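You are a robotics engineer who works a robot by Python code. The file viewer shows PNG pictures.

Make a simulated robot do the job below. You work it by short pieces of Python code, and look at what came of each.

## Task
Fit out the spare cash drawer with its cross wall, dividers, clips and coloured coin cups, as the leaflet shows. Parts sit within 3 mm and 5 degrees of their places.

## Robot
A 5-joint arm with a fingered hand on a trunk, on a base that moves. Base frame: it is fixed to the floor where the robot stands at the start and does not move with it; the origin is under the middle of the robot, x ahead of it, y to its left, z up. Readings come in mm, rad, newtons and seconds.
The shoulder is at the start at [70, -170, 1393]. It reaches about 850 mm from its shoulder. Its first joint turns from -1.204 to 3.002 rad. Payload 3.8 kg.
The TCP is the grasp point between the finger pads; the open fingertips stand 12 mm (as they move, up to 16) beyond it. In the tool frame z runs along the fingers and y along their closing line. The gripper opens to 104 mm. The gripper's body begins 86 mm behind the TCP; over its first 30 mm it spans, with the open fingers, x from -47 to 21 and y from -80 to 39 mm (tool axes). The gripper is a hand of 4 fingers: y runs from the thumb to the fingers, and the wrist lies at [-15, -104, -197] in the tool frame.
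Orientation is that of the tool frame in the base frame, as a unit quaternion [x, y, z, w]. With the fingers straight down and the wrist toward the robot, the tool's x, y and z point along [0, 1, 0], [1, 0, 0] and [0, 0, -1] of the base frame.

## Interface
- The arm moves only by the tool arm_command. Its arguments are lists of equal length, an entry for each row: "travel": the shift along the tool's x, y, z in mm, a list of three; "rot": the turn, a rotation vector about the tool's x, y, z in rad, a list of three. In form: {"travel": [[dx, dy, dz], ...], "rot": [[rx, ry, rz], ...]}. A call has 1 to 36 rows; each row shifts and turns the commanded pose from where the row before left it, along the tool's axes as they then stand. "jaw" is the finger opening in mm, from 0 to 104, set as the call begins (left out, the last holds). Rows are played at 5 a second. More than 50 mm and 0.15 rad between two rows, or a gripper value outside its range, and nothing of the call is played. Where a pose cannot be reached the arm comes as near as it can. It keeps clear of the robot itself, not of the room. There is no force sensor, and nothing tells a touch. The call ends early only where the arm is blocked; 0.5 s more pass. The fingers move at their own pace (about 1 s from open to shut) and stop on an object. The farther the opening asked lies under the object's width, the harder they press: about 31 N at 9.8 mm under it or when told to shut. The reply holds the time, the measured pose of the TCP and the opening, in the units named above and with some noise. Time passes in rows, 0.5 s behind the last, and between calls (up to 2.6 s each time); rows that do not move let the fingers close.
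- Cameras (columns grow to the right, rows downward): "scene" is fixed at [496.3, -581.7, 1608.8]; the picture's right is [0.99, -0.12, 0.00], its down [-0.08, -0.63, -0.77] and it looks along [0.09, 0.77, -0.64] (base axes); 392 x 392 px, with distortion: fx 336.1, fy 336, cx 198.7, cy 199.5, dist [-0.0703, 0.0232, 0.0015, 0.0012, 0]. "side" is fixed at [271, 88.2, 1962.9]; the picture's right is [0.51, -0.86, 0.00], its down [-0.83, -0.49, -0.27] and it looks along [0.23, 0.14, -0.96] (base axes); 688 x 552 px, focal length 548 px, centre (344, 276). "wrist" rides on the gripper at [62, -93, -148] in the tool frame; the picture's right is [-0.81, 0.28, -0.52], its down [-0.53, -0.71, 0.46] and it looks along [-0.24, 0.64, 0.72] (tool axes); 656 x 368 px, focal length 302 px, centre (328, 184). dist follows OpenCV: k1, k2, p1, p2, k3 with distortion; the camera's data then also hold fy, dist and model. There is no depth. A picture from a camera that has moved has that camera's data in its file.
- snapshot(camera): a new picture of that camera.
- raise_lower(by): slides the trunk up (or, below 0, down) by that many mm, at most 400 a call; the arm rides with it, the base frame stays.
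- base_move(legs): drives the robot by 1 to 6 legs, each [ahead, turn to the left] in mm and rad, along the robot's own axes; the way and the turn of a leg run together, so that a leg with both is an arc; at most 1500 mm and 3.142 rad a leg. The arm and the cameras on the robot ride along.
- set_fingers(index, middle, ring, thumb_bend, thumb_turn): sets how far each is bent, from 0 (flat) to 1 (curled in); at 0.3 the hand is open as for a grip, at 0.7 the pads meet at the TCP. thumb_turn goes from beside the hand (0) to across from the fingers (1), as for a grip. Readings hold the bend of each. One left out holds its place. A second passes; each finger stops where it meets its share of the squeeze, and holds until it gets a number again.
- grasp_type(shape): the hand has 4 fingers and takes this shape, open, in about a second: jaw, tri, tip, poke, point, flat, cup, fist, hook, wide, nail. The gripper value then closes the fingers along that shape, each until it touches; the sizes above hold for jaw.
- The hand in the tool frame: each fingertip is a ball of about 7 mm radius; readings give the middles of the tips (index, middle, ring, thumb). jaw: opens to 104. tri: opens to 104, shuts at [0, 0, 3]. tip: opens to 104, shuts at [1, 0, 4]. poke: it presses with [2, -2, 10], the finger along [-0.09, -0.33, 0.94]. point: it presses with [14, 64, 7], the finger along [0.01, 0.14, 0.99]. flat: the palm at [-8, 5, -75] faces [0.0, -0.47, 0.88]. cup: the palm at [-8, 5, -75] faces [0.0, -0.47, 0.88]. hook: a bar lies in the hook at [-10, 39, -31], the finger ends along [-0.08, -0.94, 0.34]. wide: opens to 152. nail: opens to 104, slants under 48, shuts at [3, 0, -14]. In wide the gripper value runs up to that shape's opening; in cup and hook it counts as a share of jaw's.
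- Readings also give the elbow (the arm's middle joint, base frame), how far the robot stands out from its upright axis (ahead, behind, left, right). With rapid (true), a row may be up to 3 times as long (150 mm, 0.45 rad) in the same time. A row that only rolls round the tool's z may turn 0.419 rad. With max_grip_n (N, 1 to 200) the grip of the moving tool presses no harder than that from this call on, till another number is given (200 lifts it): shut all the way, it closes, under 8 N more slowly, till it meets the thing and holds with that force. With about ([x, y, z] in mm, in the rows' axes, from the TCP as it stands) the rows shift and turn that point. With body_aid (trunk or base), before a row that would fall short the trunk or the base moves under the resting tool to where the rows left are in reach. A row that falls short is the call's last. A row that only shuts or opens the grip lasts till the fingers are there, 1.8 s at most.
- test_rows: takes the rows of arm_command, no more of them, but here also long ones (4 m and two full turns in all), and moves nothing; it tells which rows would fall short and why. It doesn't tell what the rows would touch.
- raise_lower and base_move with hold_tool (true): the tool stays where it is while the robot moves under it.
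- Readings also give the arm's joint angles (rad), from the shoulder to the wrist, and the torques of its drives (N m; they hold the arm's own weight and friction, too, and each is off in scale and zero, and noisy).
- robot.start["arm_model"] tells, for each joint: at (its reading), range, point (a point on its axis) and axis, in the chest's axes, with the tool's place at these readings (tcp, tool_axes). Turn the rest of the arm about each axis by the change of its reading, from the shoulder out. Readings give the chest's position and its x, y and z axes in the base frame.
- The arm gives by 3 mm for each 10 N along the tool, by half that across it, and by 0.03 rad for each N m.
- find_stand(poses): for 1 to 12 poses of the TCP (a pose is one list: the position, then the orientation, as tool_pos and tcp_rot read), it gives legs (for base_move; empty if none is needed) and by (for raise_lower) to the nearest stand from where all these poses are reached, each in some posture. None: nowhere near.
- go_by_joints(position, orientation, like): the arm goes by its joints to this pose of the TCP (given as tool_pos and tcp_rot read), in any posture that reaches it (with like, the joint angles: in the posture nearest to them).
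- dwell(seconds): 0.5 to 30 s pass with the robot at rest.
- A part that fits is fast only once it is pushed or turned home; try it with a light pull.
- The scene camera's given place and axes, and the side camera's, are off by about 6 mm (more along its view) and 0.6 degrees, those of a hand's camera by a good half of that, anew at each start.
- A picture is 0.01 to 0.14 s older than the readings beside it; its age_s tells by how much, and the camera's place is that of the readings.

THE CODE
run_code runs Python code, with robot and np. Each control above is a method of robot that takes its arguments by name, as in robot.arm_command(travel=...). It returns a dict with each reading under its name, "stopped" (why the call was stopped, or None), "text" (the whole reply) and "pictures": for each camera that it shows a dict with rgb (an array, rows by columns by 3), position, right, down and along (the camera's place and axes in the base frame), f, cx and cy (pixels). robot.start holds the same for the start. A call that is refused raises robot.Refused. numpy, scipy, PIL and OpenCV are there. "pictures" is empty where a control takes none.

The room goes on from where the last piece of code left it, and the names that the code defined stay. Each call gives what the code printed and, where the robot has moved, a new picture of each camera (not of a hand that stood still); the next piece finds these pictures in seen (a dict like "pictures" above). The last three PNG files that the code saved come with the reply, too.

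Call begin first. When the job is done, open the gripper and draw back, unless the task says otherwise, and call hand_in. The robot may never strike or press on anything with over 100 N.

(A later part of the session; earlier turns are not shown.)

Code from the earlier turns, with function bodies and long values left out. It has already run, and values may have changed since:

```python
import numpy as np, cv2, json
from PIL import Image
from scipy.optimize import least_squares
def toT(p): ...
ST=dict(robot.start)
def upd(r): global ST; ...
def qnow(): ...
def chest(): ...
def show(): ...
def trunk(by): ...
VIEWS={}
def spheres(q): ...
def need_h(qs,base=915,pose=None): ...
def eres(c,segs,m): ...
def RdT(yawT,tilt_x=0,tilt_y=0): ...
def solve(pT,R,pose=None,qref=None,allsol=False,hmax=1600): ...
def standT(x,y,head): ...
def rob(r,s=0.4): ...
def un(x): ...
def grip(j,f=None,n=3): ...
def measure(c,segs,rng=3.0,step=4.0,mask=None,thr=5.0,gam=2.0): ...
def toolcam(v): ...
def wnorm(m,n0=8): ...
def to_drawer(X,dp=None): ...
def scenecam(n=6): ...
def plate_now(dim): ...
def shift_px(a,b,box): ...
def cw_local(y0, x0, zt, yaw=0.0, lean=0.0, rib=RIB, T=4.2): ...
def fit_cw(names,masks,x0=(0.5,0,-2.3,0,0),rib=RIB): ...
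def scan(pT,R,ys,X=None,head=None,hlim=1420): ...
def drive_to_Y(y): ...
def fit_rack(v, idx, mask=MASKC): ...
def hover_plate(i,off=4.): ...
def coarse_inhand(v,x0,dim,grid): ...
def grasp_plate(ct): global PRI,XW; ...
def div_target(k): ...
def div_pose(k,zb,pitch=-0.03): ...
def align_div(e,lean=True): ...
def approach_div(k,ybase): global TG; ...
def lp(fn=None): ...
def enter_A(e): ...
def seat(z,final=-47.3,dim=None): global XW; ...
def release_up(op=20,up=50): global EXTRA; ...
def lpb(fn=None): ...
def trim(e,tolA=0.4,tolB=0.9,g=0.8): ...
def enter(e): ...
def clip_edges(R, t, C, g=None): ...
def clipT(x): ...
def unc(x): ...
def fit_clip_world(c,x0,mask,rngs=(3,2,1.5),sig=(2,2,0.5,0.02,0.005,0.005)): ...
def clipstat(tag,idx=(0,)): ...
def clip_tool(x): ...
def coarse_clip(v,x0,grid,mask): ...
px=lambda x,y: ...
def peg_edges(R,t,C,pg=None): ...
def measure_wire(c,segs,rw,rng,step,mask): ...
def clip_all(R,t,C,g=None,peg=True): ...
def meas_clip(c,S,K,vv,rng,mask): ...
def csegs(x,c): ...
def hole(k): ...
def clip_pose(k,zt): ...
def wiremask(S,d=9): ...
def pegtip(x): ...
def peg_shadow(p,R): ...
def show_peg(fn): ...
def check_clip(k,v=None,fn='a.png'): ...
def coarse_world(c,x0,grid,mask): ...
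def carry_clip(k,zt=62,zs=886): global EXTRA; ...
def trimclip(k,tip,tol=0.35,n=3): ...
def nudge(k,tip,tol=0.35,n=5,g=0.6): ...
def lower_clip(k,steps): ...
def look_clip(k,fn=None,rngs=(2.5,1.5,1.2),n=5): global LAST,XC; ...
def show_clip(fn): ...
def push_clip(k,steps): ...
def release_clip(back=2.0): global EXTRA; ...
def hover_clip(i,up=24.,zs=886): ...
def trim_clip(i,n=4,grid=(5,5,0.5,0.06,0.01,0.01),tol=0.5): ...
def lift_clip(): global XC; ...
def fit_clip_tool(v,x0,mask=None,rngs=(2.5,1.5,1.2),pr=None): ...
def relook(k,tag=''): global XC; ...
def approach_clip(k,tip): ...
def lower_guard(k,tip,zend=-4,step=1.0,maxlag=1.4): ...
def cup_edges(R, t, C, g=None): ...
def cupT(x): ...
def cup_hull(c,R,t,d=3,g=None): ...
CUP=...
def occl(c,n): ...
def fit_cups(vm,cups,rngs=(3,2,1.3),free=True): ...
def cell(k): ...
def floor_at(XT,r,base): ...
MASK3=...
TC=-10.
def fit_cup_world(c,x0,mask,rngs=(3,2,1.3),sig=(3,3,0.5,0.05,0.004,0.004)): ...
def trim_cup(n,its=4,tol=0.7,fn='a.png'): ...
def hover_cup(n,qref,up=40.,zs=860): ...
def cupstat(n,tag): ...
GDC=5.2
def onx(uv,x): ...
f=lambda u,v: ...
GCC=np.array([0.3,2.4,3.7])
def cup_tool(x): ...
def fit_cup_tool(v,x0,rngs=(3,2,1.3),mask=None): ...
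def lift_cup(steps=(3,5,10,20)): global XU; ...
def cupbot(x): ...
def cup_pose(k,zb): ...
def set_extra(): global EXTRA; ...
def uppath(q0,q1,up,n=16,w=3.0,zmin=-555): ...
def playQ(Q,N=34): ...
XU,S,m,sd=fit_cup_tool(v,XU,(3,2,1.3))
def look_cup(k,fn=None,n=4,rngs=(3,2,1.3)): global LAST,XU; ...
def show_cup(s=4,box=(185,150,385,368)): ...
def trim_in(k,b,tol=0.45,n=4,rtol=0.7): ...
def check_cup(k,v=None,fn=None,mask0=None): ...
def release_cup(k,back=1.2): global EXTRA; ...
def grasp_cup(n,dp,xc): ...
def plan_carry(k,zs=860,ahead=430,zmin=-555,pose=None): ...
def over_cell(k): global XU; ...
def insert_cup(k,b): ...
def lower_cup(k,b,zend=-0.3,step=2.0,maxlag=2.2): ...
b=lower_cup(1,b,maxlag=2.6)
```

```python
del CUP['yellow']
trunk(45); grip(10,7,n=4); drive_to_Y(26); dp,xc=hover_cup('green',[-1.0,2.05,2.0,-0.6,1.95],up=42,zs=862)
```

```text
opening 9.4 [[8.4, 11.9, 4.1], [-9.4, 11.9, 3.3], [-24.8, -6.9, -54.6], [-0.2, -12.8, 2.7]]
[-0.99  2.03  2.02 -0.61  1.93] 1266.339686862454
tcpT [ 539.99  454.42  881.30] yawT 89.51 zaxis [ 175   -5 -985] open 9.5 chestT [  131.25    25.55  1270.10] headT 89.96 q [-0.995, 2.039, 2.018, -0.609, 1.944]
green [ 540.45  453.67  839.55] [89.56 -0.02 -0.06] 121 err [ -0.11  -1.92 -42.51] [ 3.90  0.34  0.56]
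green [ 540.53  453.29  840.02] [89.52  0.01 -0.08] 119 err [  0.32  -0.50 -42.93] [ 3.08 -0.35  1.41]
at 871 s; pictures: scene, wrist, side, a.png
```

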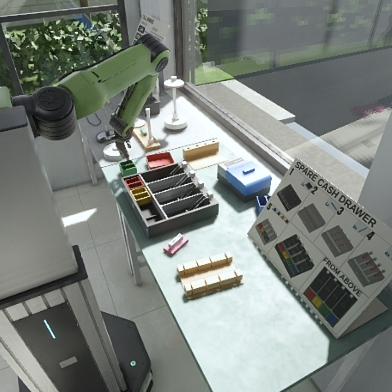

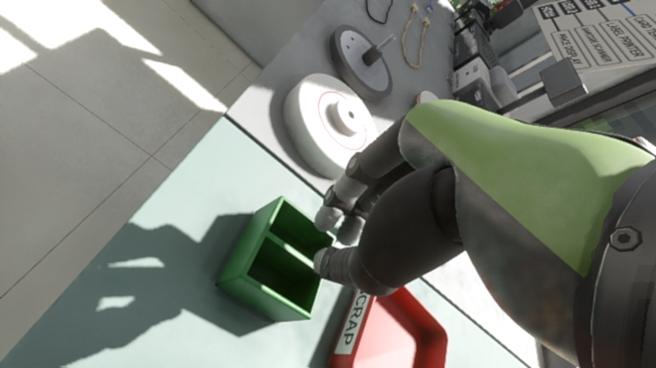

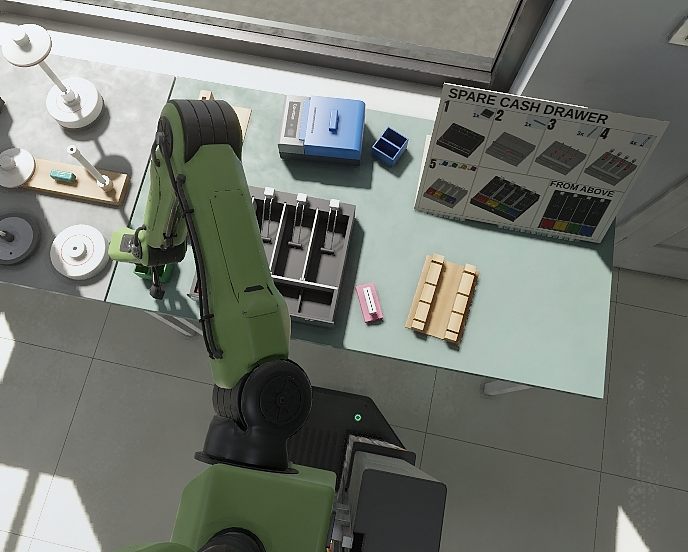

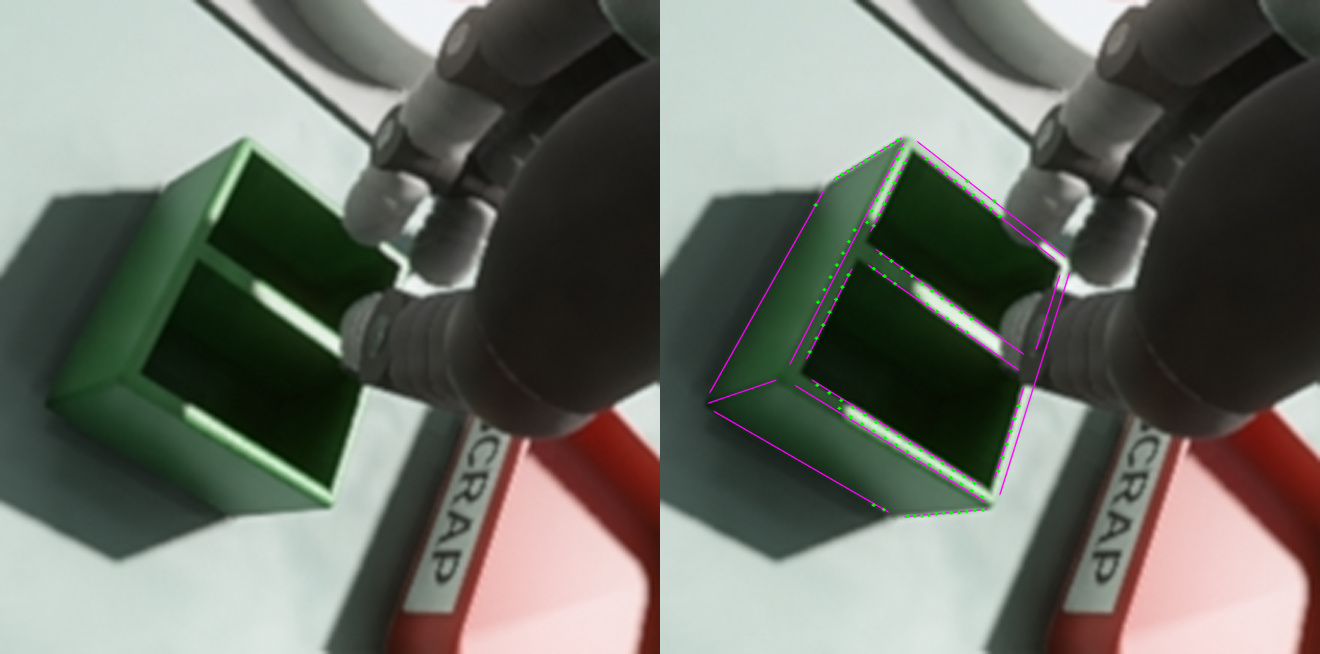

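```python
def fit_cup_tool(v,x0,rngs=(3,2,1.3),mask=None):
    c=toolcam(v); x=x0.copy(); mask=MASK3 if mask is None else mask
    for rng in rngs:
        S,K,V=cup_edges(*cup_tool(x),c['position']); m=wnorm(measure(c,S[V],rng,3,mask,thr=2.5),5); m[:,6]=np.minimum(1,m[:,6]*1.6)
        s=least_squares(lambda x:np.r_[rob(eres(c,cup_edges(*cup_tool(x),c['position'])[0][V],m),0.3*rng)*m[:,7],(x-x0)/[3,3,3,.15,.15,.15]],x,x_scale=[1,1,1,.02,.02,.02]); x=s.x
    return x,cup_edges(*cup_tool(x),c['position'])[0][V],m,np.sqrt(np.diag(np.linalg.pinv(s.jac.T@s.jac)))
grasp_cup('green',dp,xc); lift_cup()
```

```text
green [ 540.14  453.86  839.53] [89.65 -0.01 -0.08] 101 err [ -0.04  -1.56 -16.27] [-1.46 -0.09  1.31]
green [ 540.17  453.81  839.49] [89.58 -0.03 -0.06] 102 err [  0.12  -0.54 -15.81] [-1.56 -0.97  0.30]
half [ 540.02  453.92  839.05] [89.79 -0.23 -0.67] gc rel [-0.91  0.55  1.69] [[8.4, 11.9, 4.1], [-9.4, 11.9, 3.3], [-24.8, -6.9, -54.6], [-0.2, -12.8, 2.7]] [9.02, 6.06, 0.06, -0.7, -0.11]
down [ 540.60  454.87  839.41] [89.86  0.06 -0.07] gc rel [-1.06 -1.01 -4.81] [[8.4, 11.9, 4.1], [-9.4, 11.9, 3.3], [-24.8, -6.9, -54.6], [-0.2, -12.8, 2.7]] [8.58, 6.59, 0.54, -0.39, -0.14]
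opening 0.0 [[9.8, 6.5, 3.9], [-9.4, 5.5, 4.6], [-24.6, -6.6, -64.7], [-1.0, -9.0, 3.5]]
shut [ 541.74  453.15  838.54] [ 86.54   0.94   0.06] gc rel [-1.96  0.26 -3.86] [[9.8, 6.5, 3.9], [-9.4, 5.5, 4.6], [-24.6, -6.6, -64.7], [-1.0, -9.0, 3.5]] [9.31, 6.41, 0.11, -0.27, -0.1]
0 [-1.66 -0.16 -1.07] [ 1.15  0.91 -3.49] 118 0.0 [9.8, 6.5, 3.9] [-9.4, 5.5, 4.6] [-1.0, -9.0, 3.5]
3 [-1.81  0.00 -1.16] [ 2.94  2.76 -3.07] 126 0.0 [8.9, 5.6, 3.7] [-9.4, 5.5, 4.6] [0.1, -8.3, 3.4]
5 [-1.87  0.09 -0.81] [ 3.15  2.85 -3.11] 131 0.0 [8.9, 5.6, 3.7] [-9.4, 5.5, 4.6] [0.1, -8.3, 3.4]
10 [-1.86  0.14 -0.87] [ 3.06  2.82 -3.18] 131 0.0 [8.9, 5.6, 3.7] [-9.4, 5.5, 4.6] [0.1, -8.3, 3.4]
20 [-1.84  0.13 -0.93] [ 2.95  2.75 -3.22] 129 0.0 [8.9, 5.6, 3.7] [-9.4, 5.5, 4.6] [0.1, -8.3, 3.4]
sd [ 0.17  0.27  0.54] [ 0.29  0.36  0.19]
at 879 s; pictures: scene, wrist, side, b.png, a.png
```

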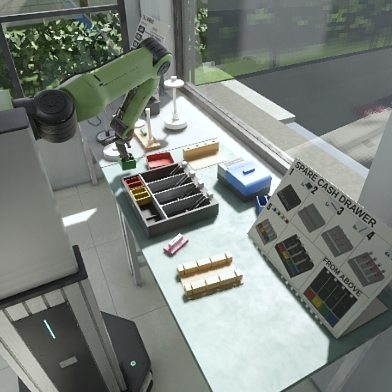

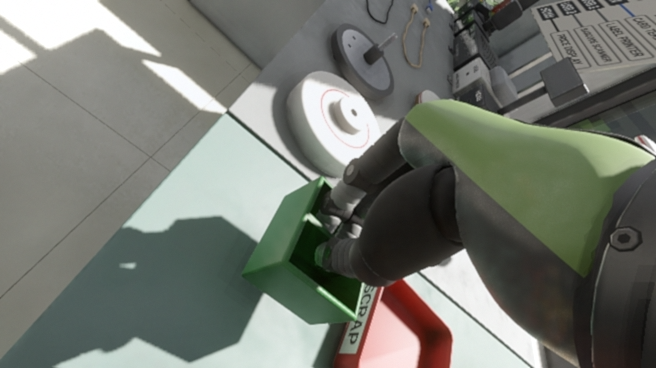

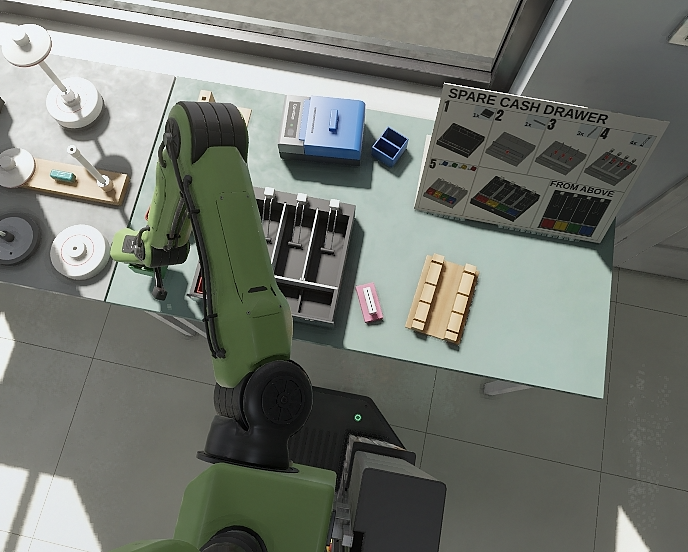

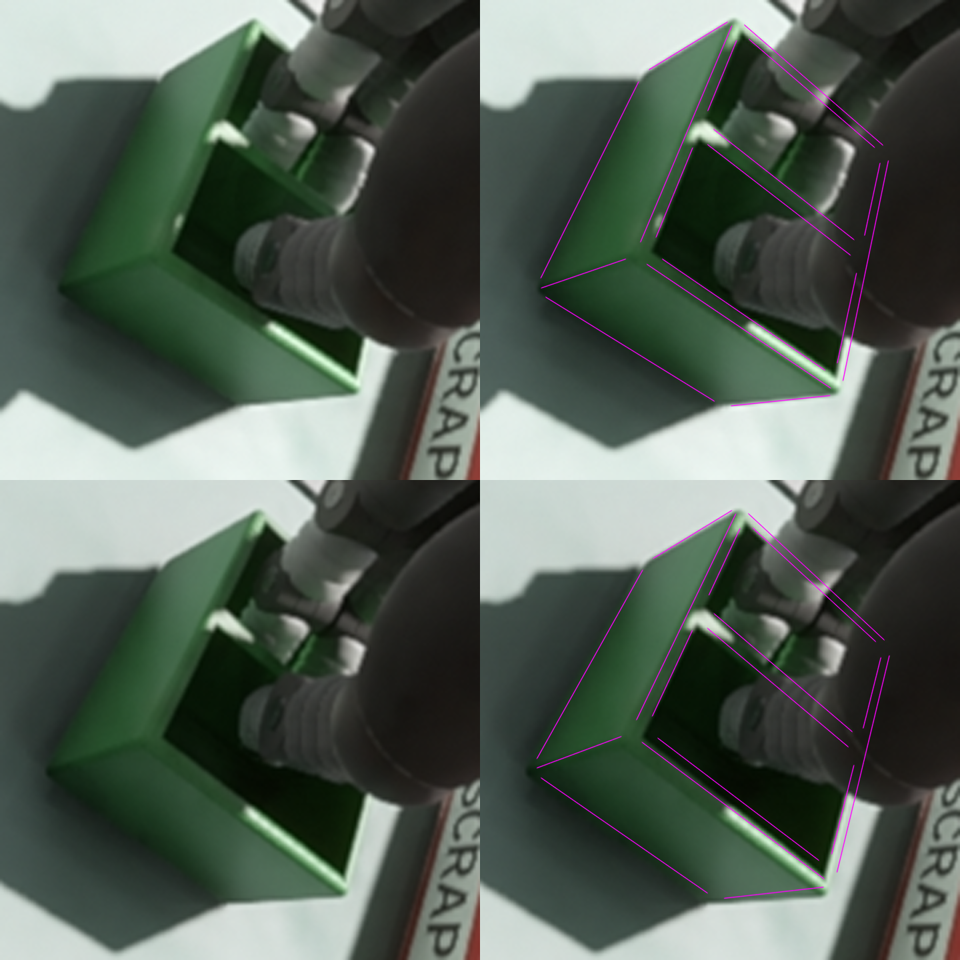

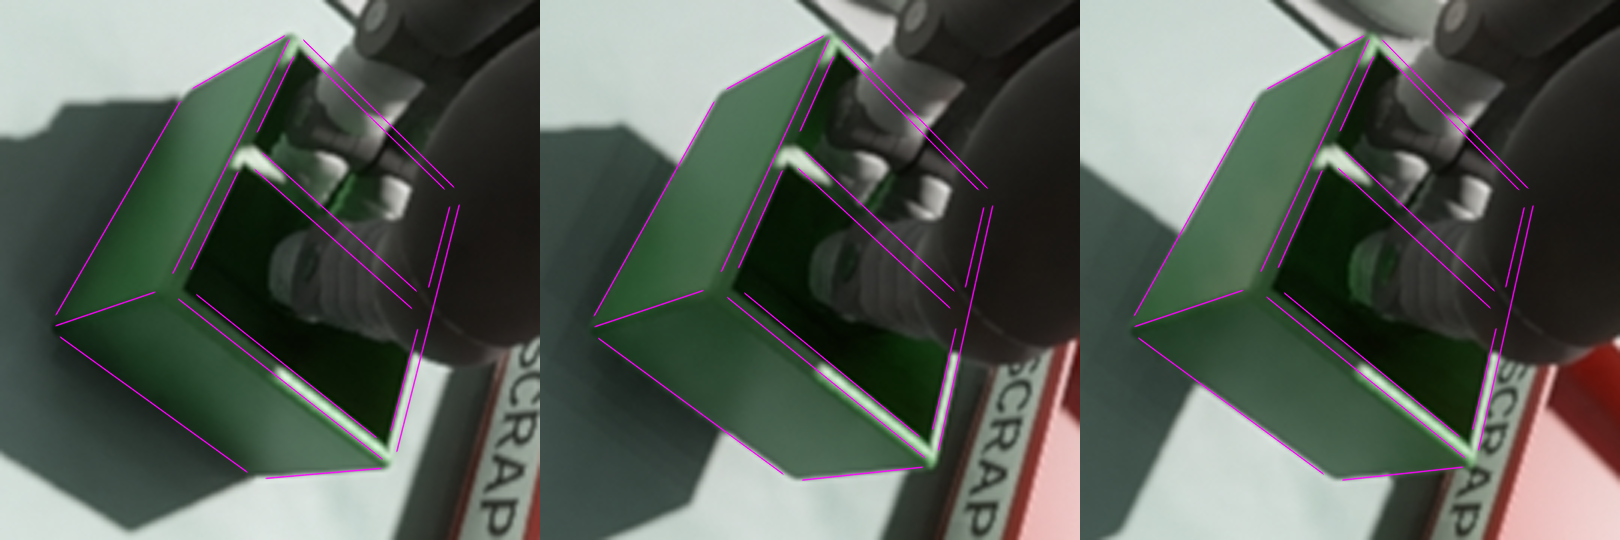

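```python
set_extra(); trunk(65); yb=cup_pose(2,72)[0][1]-430
nh=[round(need_h([qnow()],884,standT(131,y,90))) for y in np.linspace(26,yb,8)]; print(nh,chest()[0][2]); assert max(nh)<chest()[0][2]
drive_to_Y(yb); b=over_cell(2)
```

```text
[1320, 1320, 1320, 1320, 1320, 1320, 1320, 1320] 1328.6
[-1.64 -0.11 -1.42] [ 3.35  2.79 -3.03]
[-0.94  2.03  2.13 -0.73  1.86] 1284.7833166772577
tcpT [ 519.43  165.21  919.70] yawT 92.62 zaxis [ 232   56 -971] open 0.0 chestT [ 131.31 -266.38 1285.10] headT 90.24 q [-0.939, 2.03, 2.129, -0.737, 1.862]
inhand [-1.60 -0.57 -1.99] [ 2.91  1.52 -5.10] 130 | bot [  1.32   0.81  72.63] turn [-1.22  0.38  2.16] | d [ 1.37 -0.14  0.67] 112 [9.16, 6.41, 0.26, -0.05]
inhand [-1.60 -0.60 -1.95] [ 2.82  1.43 -5.12] 131 | bot [ 0.54 -0.14 72.58] turn [-0.32  0.04  0.17] | d [ 0.54 -0.15  0.99] 113 [9.93, 6.51, 0.26, -0.45]
inhand [-1.27 -0.54 -1.49] [ 1.16  2.04 -3.88] 134 | bot [ 1.06 -0.40 52.10] turn [ 0.35  1.70 -1.03] | d [ 0.23 -0.22  0.00] 110 [8.43, 6.53, 0.12, -0.19]
at 887 s; pictures: scene, wrist, side, a.png
```

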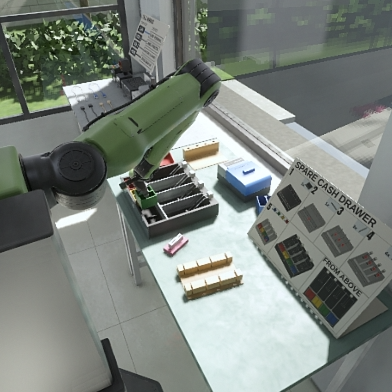

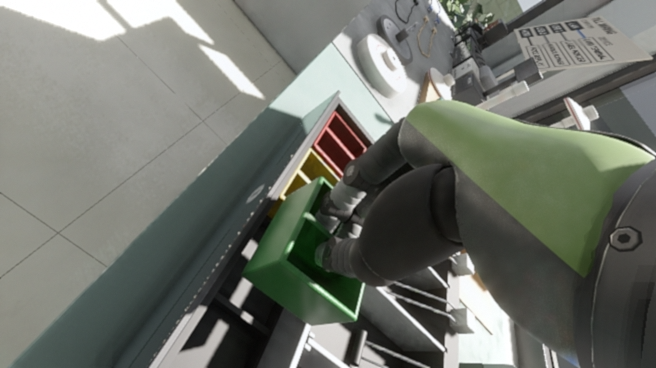

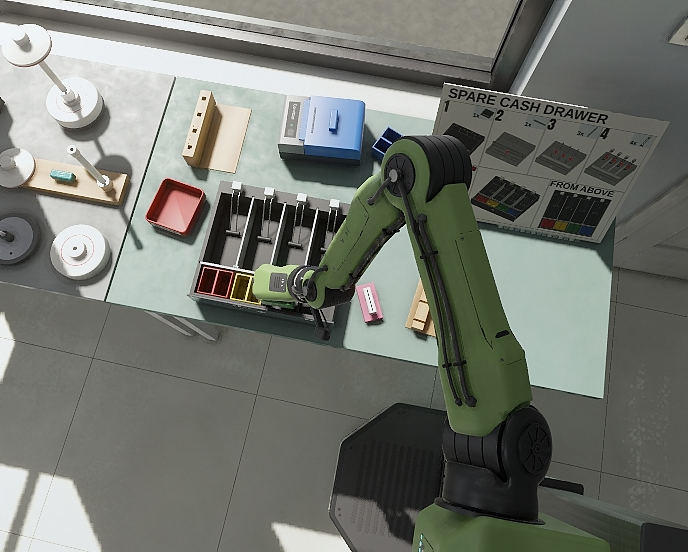

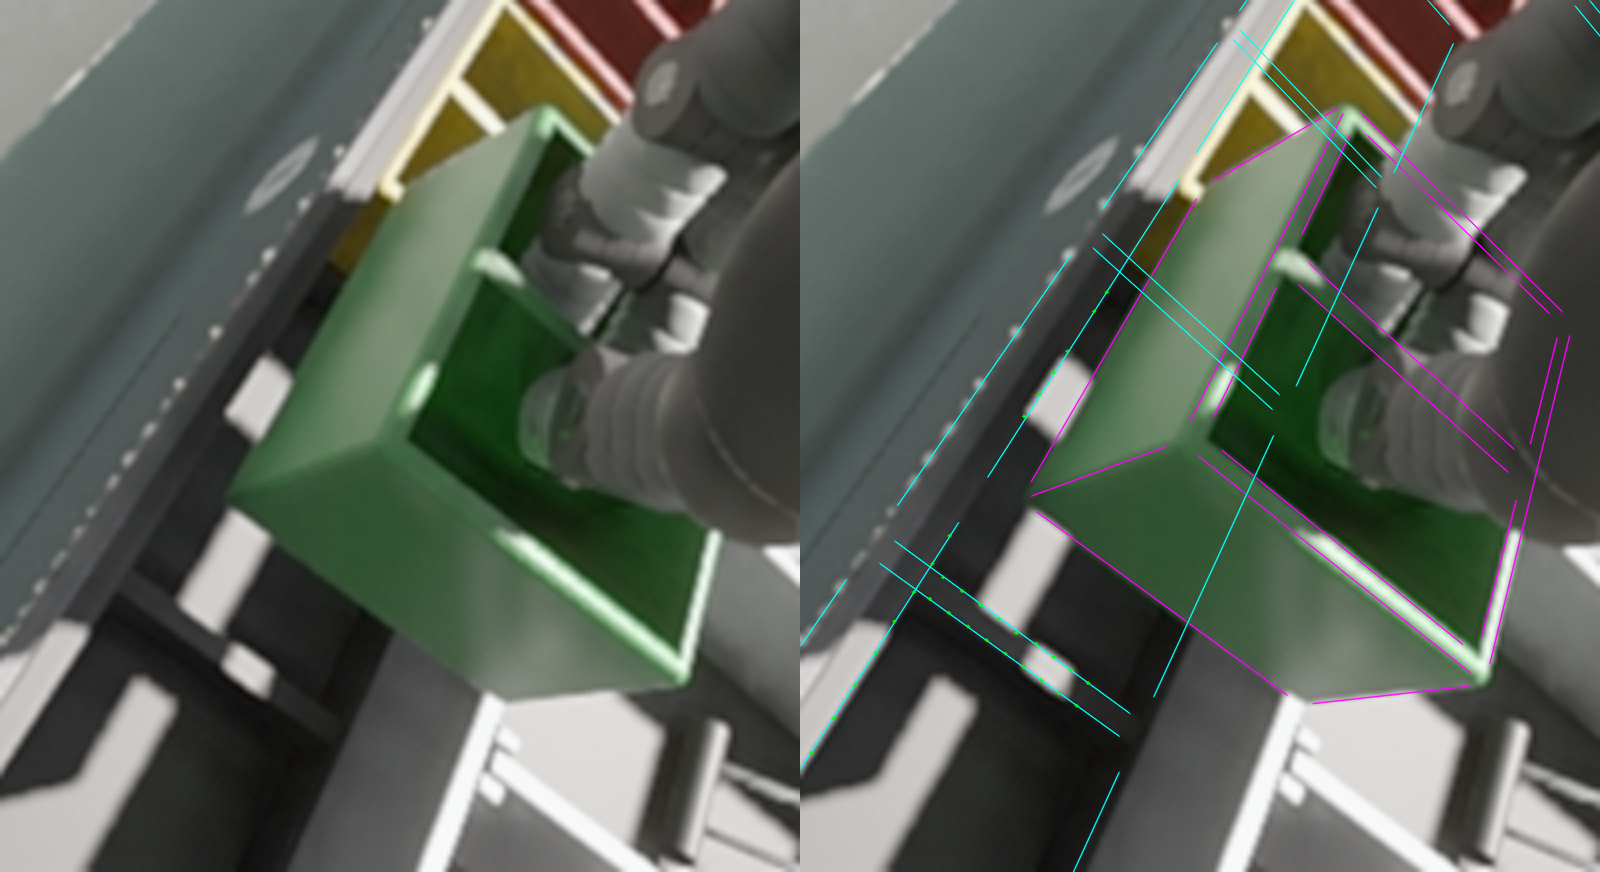

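```python
b=trim_in(2,b,0.8,2)
def insert_cup(k,b):
    for z in (44,30,17):
        trunk(z-b[2]); b=look_cup(k,rngs=(2.5,2,1.3))
    b=trim_in(k,b,0.6,3); trunk(13.5-b[2]); b=look_cup(k,rngs=(2,1.3)); b=trim_in(k,b,0.5,3); Image.fromarray(show_cup()).save('b.png'); return lower_cup(k,b,maxlag=2.6)
b=insert_cup(2,b)
```

```text
inhand [-1.33 -0.26 -1.29] [ 1.19  2.61 -4.03] 135 | bot [ 1.01 -0.38 50.85] turn [ 0.28  0.46  0.00] | d [ 0.84 -0.47  0.88] 106 [8.6, 7.36, 0.34, -0.03]
inhand [-1.34 -0.28 -1.35] [ 1.29  2.58 -3.97] 134 | bot [  0.22   0.54  51.32] turn [ 0.35  0.40 -0.04] | d [-0.01 -0.09 -0.02] 109 [8.66, 7.45, 0.08, -0.14]
inhand [-2.06  0.17 -1.20] [ 2.76  4.11 -3.28] 108 | bot [-0.53  0.06 44.62] turn [ 2.27 -1.08 -0.71] | d [ 0.07 -0.53  0.37] 102 [8.39, 7.11, 0.11, -0.24]
inhand [-1.95 -0.04 -1.51] [ 2.98  3.91 -3.06] 97 | bot [-1.33 -0.51 30.45] turn [ 1.99 -1.28 -0.99] | d [-0.45 -0.10  1.00] 83 [8.59, 6.34, 0.37, -0.22]
inhand [-2.02 -0.03 -1.19] [ 1.18  3.07 -2.83] 94 | bot [  0.24   0.78  16.07] turn [ 0.96  0.58 -1.18] | d [ 0.48  0.04  0.67] 60 [8.55, 6.44, 0.15, -0.12]
inhand [-1.85 -0.01 -1.48] [ 0.62  2.94 -2.42] 96 | bot [  0.49   0.30  16.06] turn [-0.03  0.40 -0.55] | d [ 0.37  0.15  0.40] 55 [9.68, 7.55, 0.02, -0.05]
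inhand [-1.84 -0.03 -1.57] [ 0.52  2.85 -2.38] 100 | bot [  0.87   0.28  13.93] turn [-0.11  0.51 -0.58] | d [ 0.08 -0.19  0.16] 52 [9.43, 7.96, 0.39, 0.21]
inhand [-1.83 -0.05 -1.84] [ 2.24  4.44 -1.55] 96 | bot [-1.38 -1.56 14.44] turn [ 1.60 -1.17 -1.49] | d [ 0.12  0.24  0.65] 48 [8.51, 7.33, 0.19, -0.39]
inhand [-1.85 -0.21 -2.13] [ 1.79  4.44 -1.53] 90 | bot [-0.51  0.02 14.14] turn [ 0.16  0.00 -0.06] | d [ 0.39  0.45 -0.18] 61 [9.01, 7.16, 0.52, -0.16]
inhand [-1.52 -0.46 -2.69] [ 1.21  4.37 -2.54] 89 | bot [-0.46 -0.20 14.61] turn [ 0.07  0.53  0.98] | d [ 0.31  0.45 -0.16] 58 [8.79, 7.3, 0.1, 0.01]
inhand [-1.66 -0.27 -2.10] [ 0.11  4.75 -4.85] 84 | bot [ 0.45 -1.20 11.36] turn [ 0.49  1.53  3.40] | d [ 0.04 -0.10 -0.16] 52 [9.09, 7.99, 0.05, 0.13]
    lag 0.0 tcp [-1.81 -0.44 48.38]
inhand [-1.39 -0.06 -2.25] [-0.33  5.57 -3.85] 78 | bot [ 0.25 -1.86 10.84] turn [ 1.29  2.01  2.38] | d [ 0.28 -0.15  0.67] 52 [7.62, 7.62, 0.23, -0.36]
    lag 1.5 tcp [-2.02 -0.74 47.73]
inhand [-1.57  0.09 -1.41] [ 0.78  3.43 -2.82] 57 | bot [-0.09 -0.46  7.81] turn [-0.74  0.88  1.30] | d [ 0.80  0.22  0.39] 51 [8.89, 6.65, -0.1, -0.01]
    lag 0.5 tcp [-1.94 -0.96 45.51]
inhand [-1.16 -0.36 -2.64] [ 1.90  2.80 -2.44] 58 | bot [-0.84 -0.21  6.99] turn [-1.31 -0.24  0.83] | d [ 0.46  0.19  0.28] 50 [8.21, 7.47, 0.27, -0.25]
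    lag 1.6 tcp [-1.29 -0.57 43.59]
inhand [-1.25 -0.48 -2.87] [ 1.78  3.56 -2.59] 52 | bot [-1.22 -0.42  4.43] turn [-0.72 -0.12  1.01] | d [ 0.17  0.48 -0.27] 45 [9.17, 7.79, 0.35, 0.02]
    lag 1.1 tcp [-1.80 -0.22 40.81]
inhand [-0.62 -0.87 -3.07] [ 2.74  5.06 -1.79] 43 | bot [-2.26 -1.37  2.24] turn [ 0.90 -1.05  0.24] | d [ 0.58 -0.09  0.38] 43 [9.16, 7.87, 0.22, 0.25]
    lag 0.9 tcp [-1.56  0.34 38.57]
inhand [-0.43 -1.21 -3.44] [ 3.24  4.51 -0.55] 45 | bot [-2.80 -1.87  1.98] turn [ 0.47 -1.48 -1.04] | d [ 0.57 -0.12 -0.11] 42 [8.3, 7.55, 0.14, -0.05]
    lag 1.8 tcp [-1.55 -0.08 38.01]
inhand [-0.37 -1.37 -4.04] [ 4.15  5.43 -0.10] 44 | bot [-3.47 -2.63  1.38] turn [ 1.26 -2.32 -1.48] | d [ 1.00 -0.02  0.18] 43 [8.08, 7.38, 0.3, 0.33]
    lag 2.4 tcp [-1.48 -0.06 36.82]
inhand [-0.49 -1.70 -4.80] [ 5.19  5.80  0.40] 41 | bot [-4.47 -3.56  1.90] turn [ 1.59 -3.34 -2.05] | d [ 0.92  0.27  0.82] 42 [6.75, 6.97, 0.14, 0.16]
    lag 4.1 tcp [-1.76 -0.35 36.55]
STOPPED
at 903 s; pictures: scene, wrist, side, b.png, a.png
```

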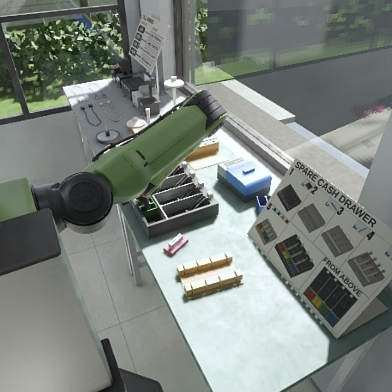

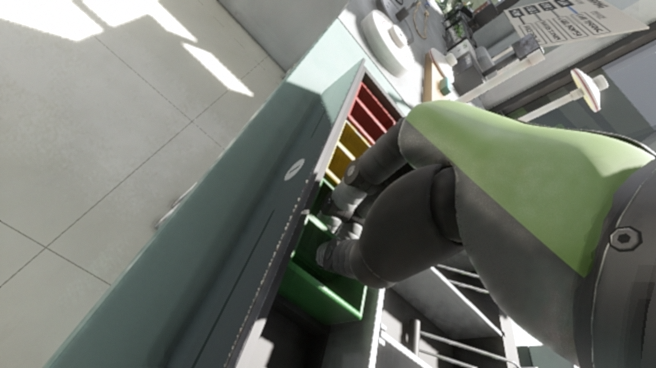

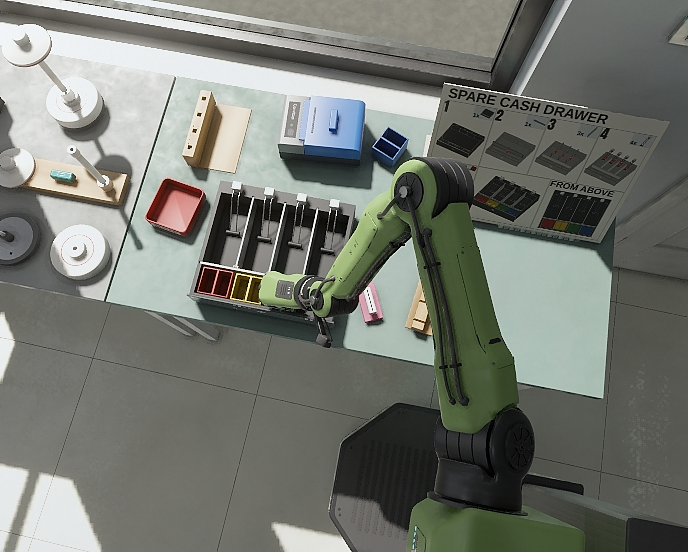

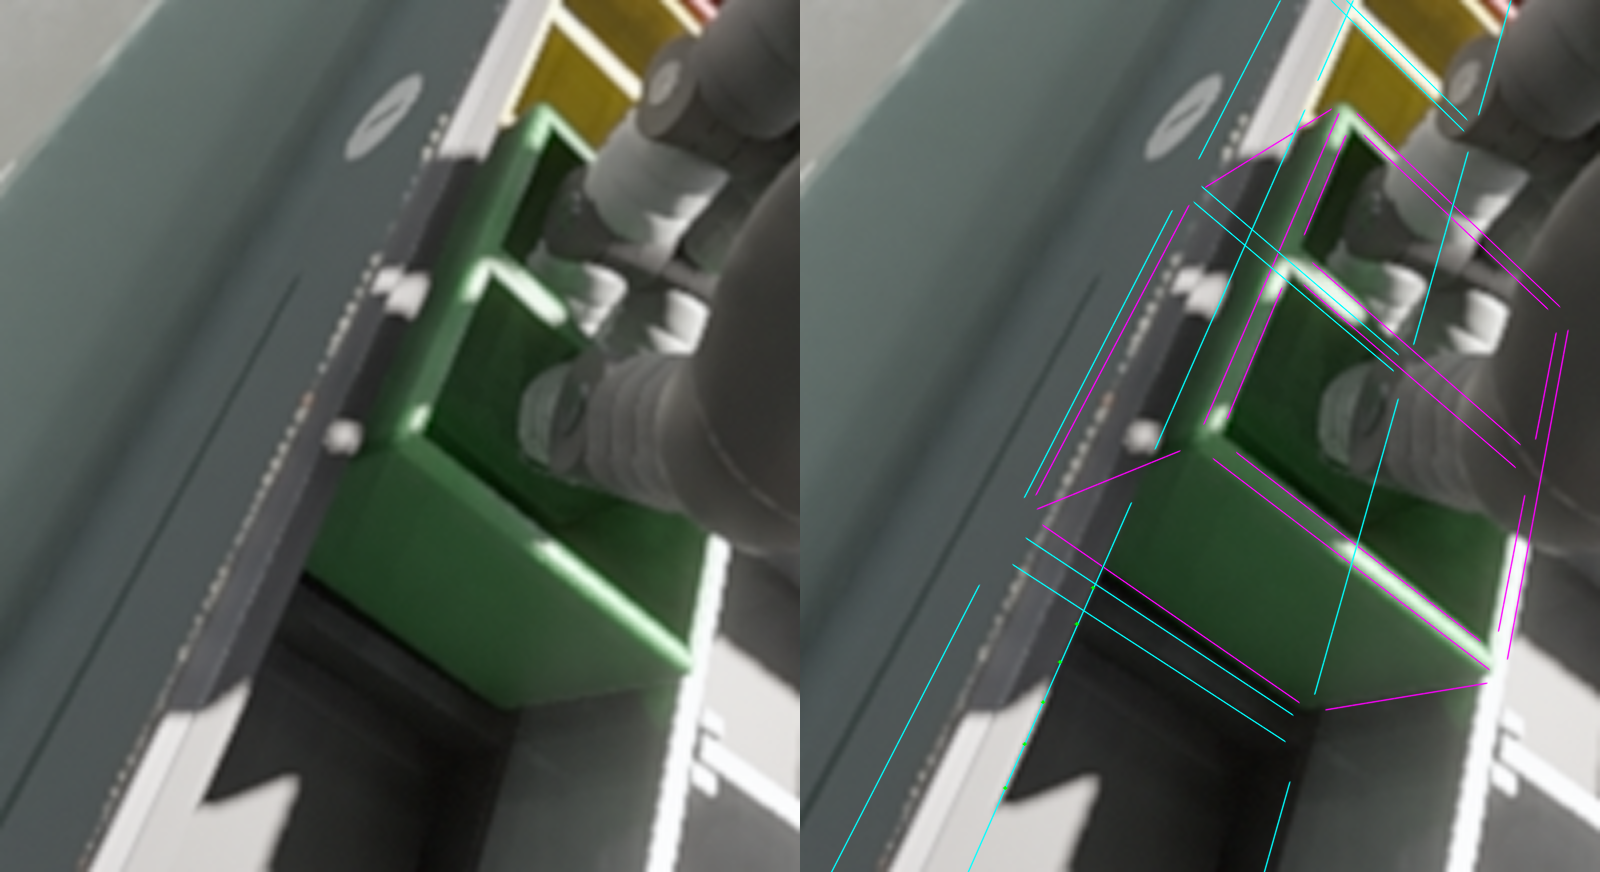

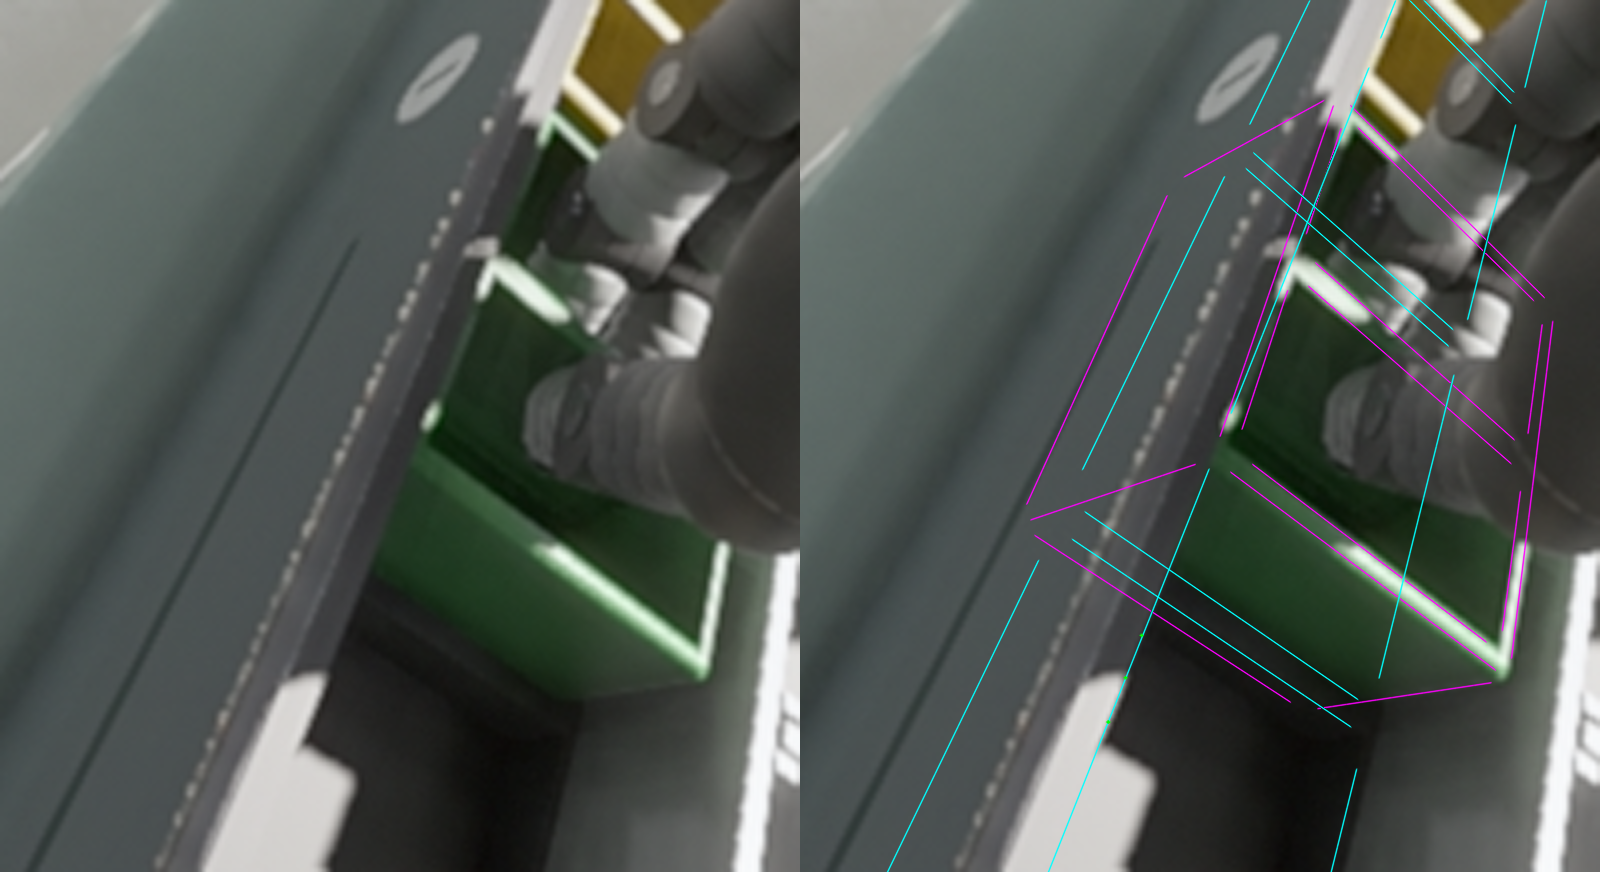

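```python
release_cup(2,1.6); check_cup(1,VIEWS['chk']);
```

```text
[[8.1, 7.1, 3.6], [-7.7, 6.0, 5.2], [-24.8, -3.3, -66.3], [-1.1, -15.3, 2.2]]
cup 2 rel seat [-0.81 -0.56 -0.29] ang [-0.14  0.17  0.08] 106 sd [ 0.46  0.53  0.78] [ 0.42  0.52  0.65]
cup 1 rel seat [-0.15 -0.36 -0.23] ang [-0.03 -0.28  0.04] 70 sd [ 0.57  1.40  1.28] [ 0.61  0.55  1.15]
at 907 s; pictures: scene, wrist, side, b.png, a.png
```

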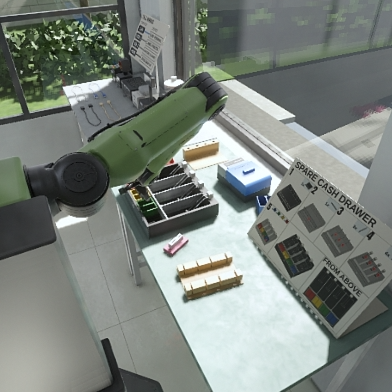

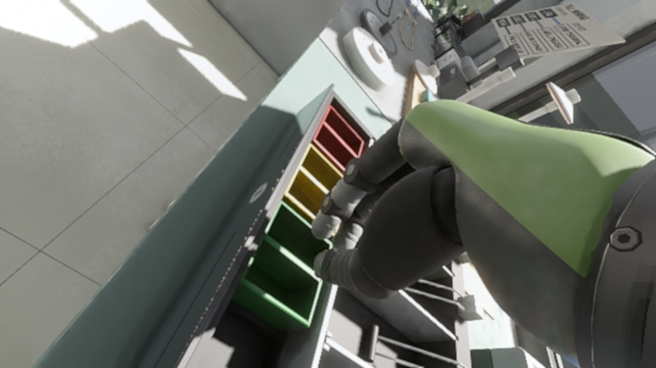

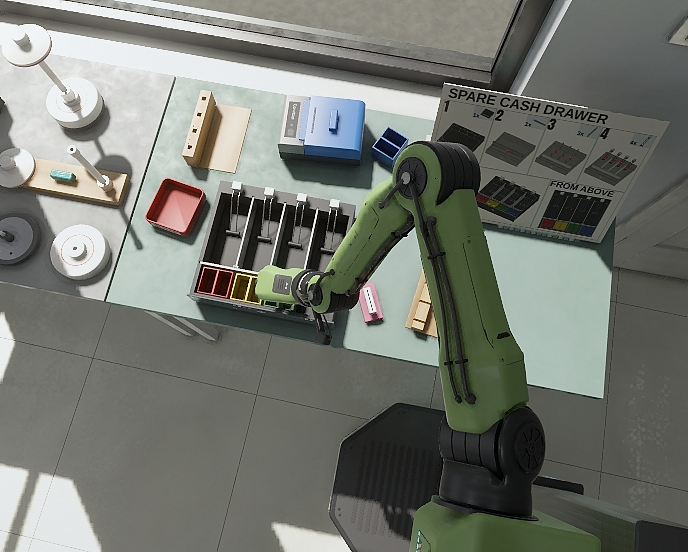

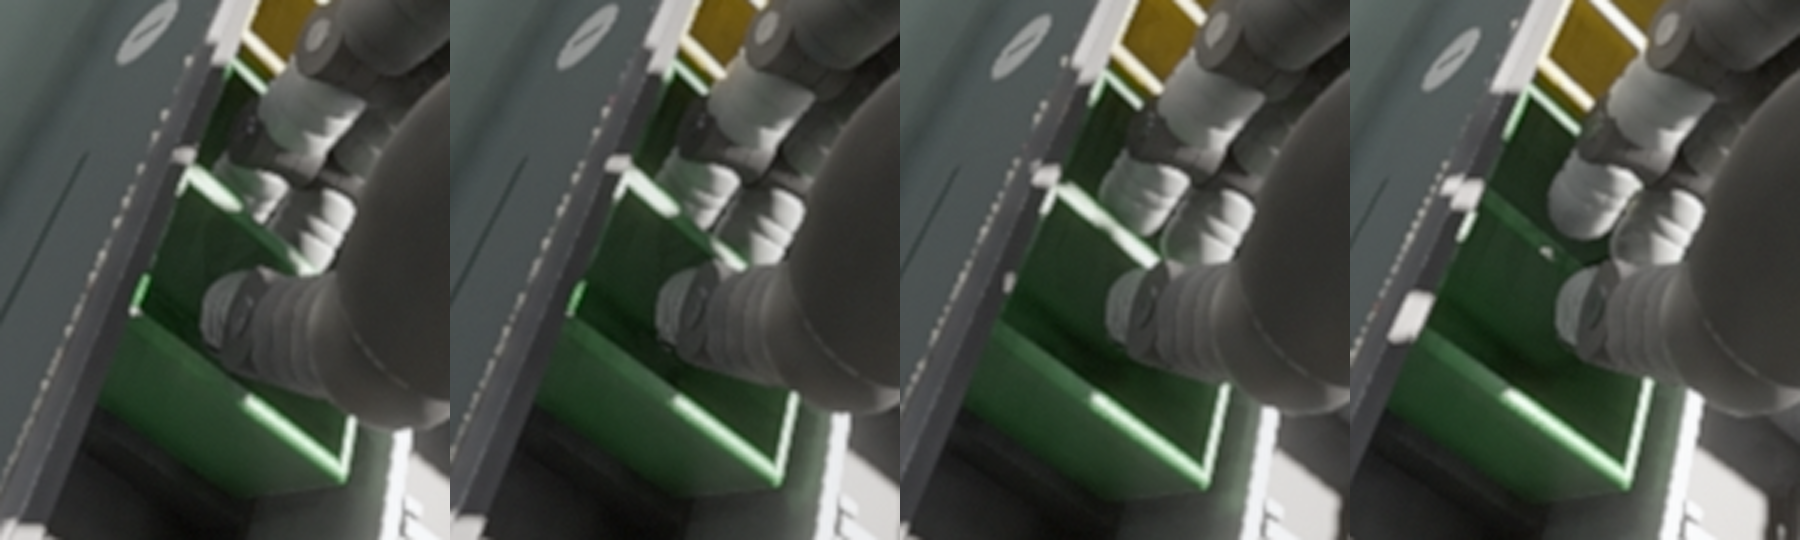

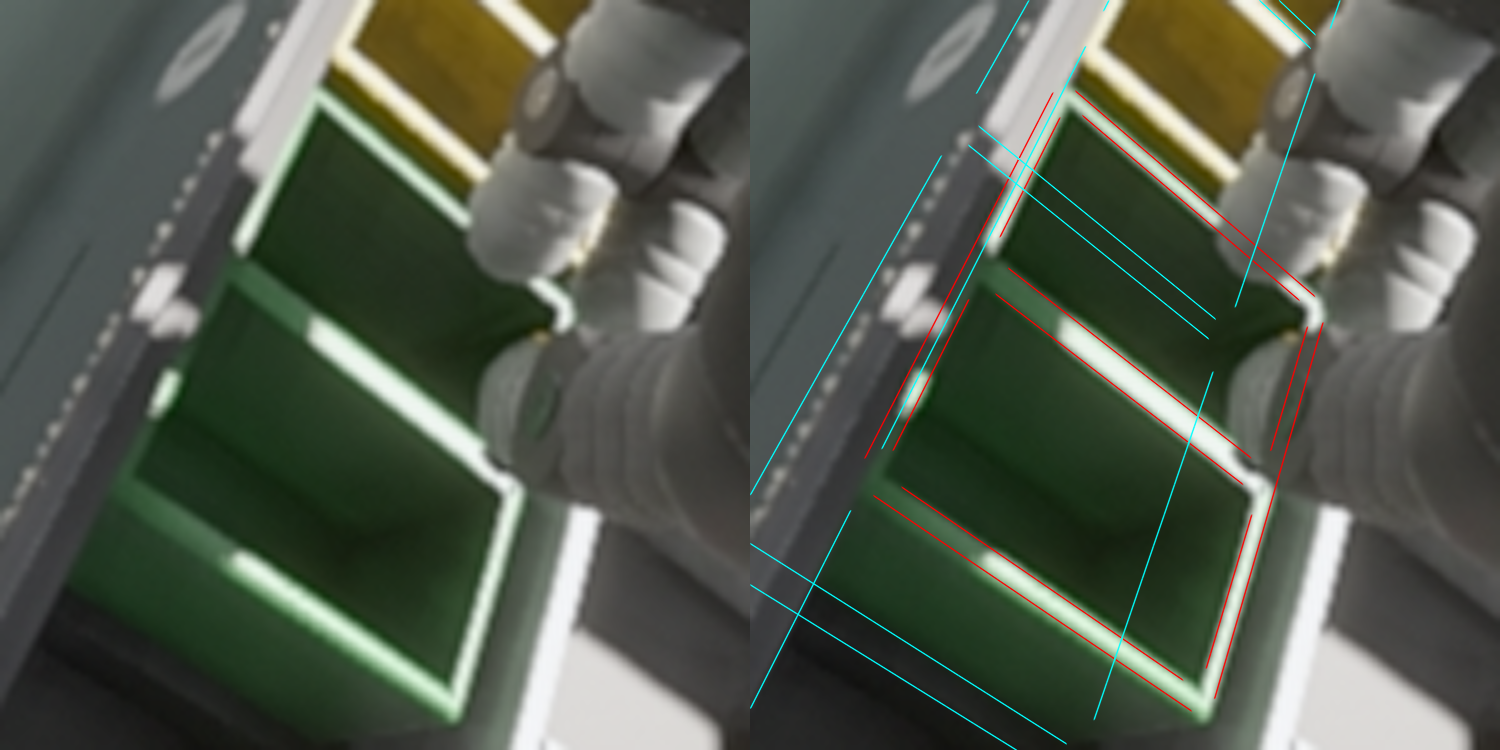

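```python
del CUP['green']
trunk(150); grip(10,7,n=4)
x=CUP['blue']
for head in (78,75,72): print(head); scan(x[:3]+[0,0,-4],RdT(np.degrees(x[3]),0,TC),(-210,-195,-180,-165,-150),X=131,head=head)
drive_to_Y(-182); upd(robot.base_move(legs=[[0,float(np.radians(-15.2))]])); print(ST['stopped']); show()
R=RdT(np.degrees(x[3]),0,TC); pT=x[:3]+[0,0,42-GDC]-toT(R@GCC); q,h=solve(pT,R,qref=np.array([0.57,0.81,0.5,-1.16,1.16])); print(q,h,need_h([q],850))
pc,Rc=chest(); X_,r_=spheres(q); print(np.round(np.c_[toT(X_@Rc.T+[pc[0],pc[1],h-42]),r_]))
```

```text
opening 11.6 [[9.0, 12.4, 4.7], [-8.1, 12.2, 3.5], [-24.1, -6.1, -55.6], [-0.7, -12.6, 3.2]]
78
  Y -210 h 1294 [0.61, 0.84, 0.45, -1.16, 1.16] m 0.41 [-7.20  6.40  4.10]
  Y -195 h 1312 [0.6, 0.84, 0.37, -1.08, 1.17] m 0.34 [-8.80  8.80  6.00]
  Y -180 h 1326 [0.6, 0.84, 0.31, -1.01, 1.17] m 0.27 [-12.70  13.60   9.50]
75
  Y -210 h 1262 [0.6, 0.83, 0.64, -1.31, 1.13] m 0.60 [-5.30  3.10  2.10]
  Y -195 h 1289 [0.58, 0.82, 0.56, -1.21, 1.15] m 0.52 [-5.60  3.70  2.80]
  Y -180 h 1310 [0.57, 0.81, 0.48, -1.13, 1.16] m 0.45 [-6.10  4.70  3.60]
  Y -165 h 1327 [0.56, 0.81, 0.41, -1.06, 1.16] m 0.38 [-7.10  6.30  4.90]
  Y -150 h 1341 [0.56, 0.81, 0.34, -0.99, 1.16] m 0.31 [-9.00  9.10  7.10]
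72
  Y -210 h 1069 [0.77, 0.93, 1.05, -1.79, 0.92] m 0.21 [-5.40  1.80 -0.90]
  Y -210 h 1193 [0.63, 0.84, 0.86, -1.52, 1.06] m 0.48 [-4.80  1.70  0.80]
  Y -195 h 1016 [0.84, 0.99, 1.1, -1.89, 0.85] m 0.12 [-5.70  2.00 -1.80]
  Y -195 h 1245 [0.58, 0.82, 0.76, -1.38, 1.11] m 0.62 [-4.70  2.00  1.50]
  Y -180 h 1278 [0.56, 0.8, 0.67, -1.28, 1.13] m 0.64 [-4.70  2.30  2.00]
  Y -165 h 1303 [0.54, 0.79, 0.6, -1.2, 1.14] m 0.56 [-4.90  2.80  2.60]
  Y -150 h 1322 [0.53, 0.79, 0.52, -1.12, 1.15] m 0.49 [-5.20  3.50  3.20]
None
tcpT [  617.24   132.80  1039.50] yawT 76.13 zaxis [ 225   22 -974] open 11.6 chestT [ 131.00 -181.56 1398.60] headT 75.07 q [-0.902, 1.972, 2.149, -0.75, 1.834]
[ 0.56  0.81  0.49 -1.14  1.17] 1356.5114851334624 1340.2960763129543
[[ 589.00  -76.00 1132.00   70.00]
 [ 666.00  -33.00 1100.00   60.00]
 [ 745.00   12.00 1067.00   55.00]
 [ 822.00   56.00 1035.00   50.00]
 [ 967.00  -19.00  834.00   10.00]
 [ 956.00  -50.00  843.00   10.00]
 [ 855.00   21.00  836.00   10.00]
 [ 858.00  114.00  973.00   28.00]
 [ 947.00  -18.00  889.00   35.00]
 [ 904.00    8.00  934.00   45.00]
 [ 860.00   33.00  978.00   45.00]]
at 914 s; pictures: scene, wrist, side
```

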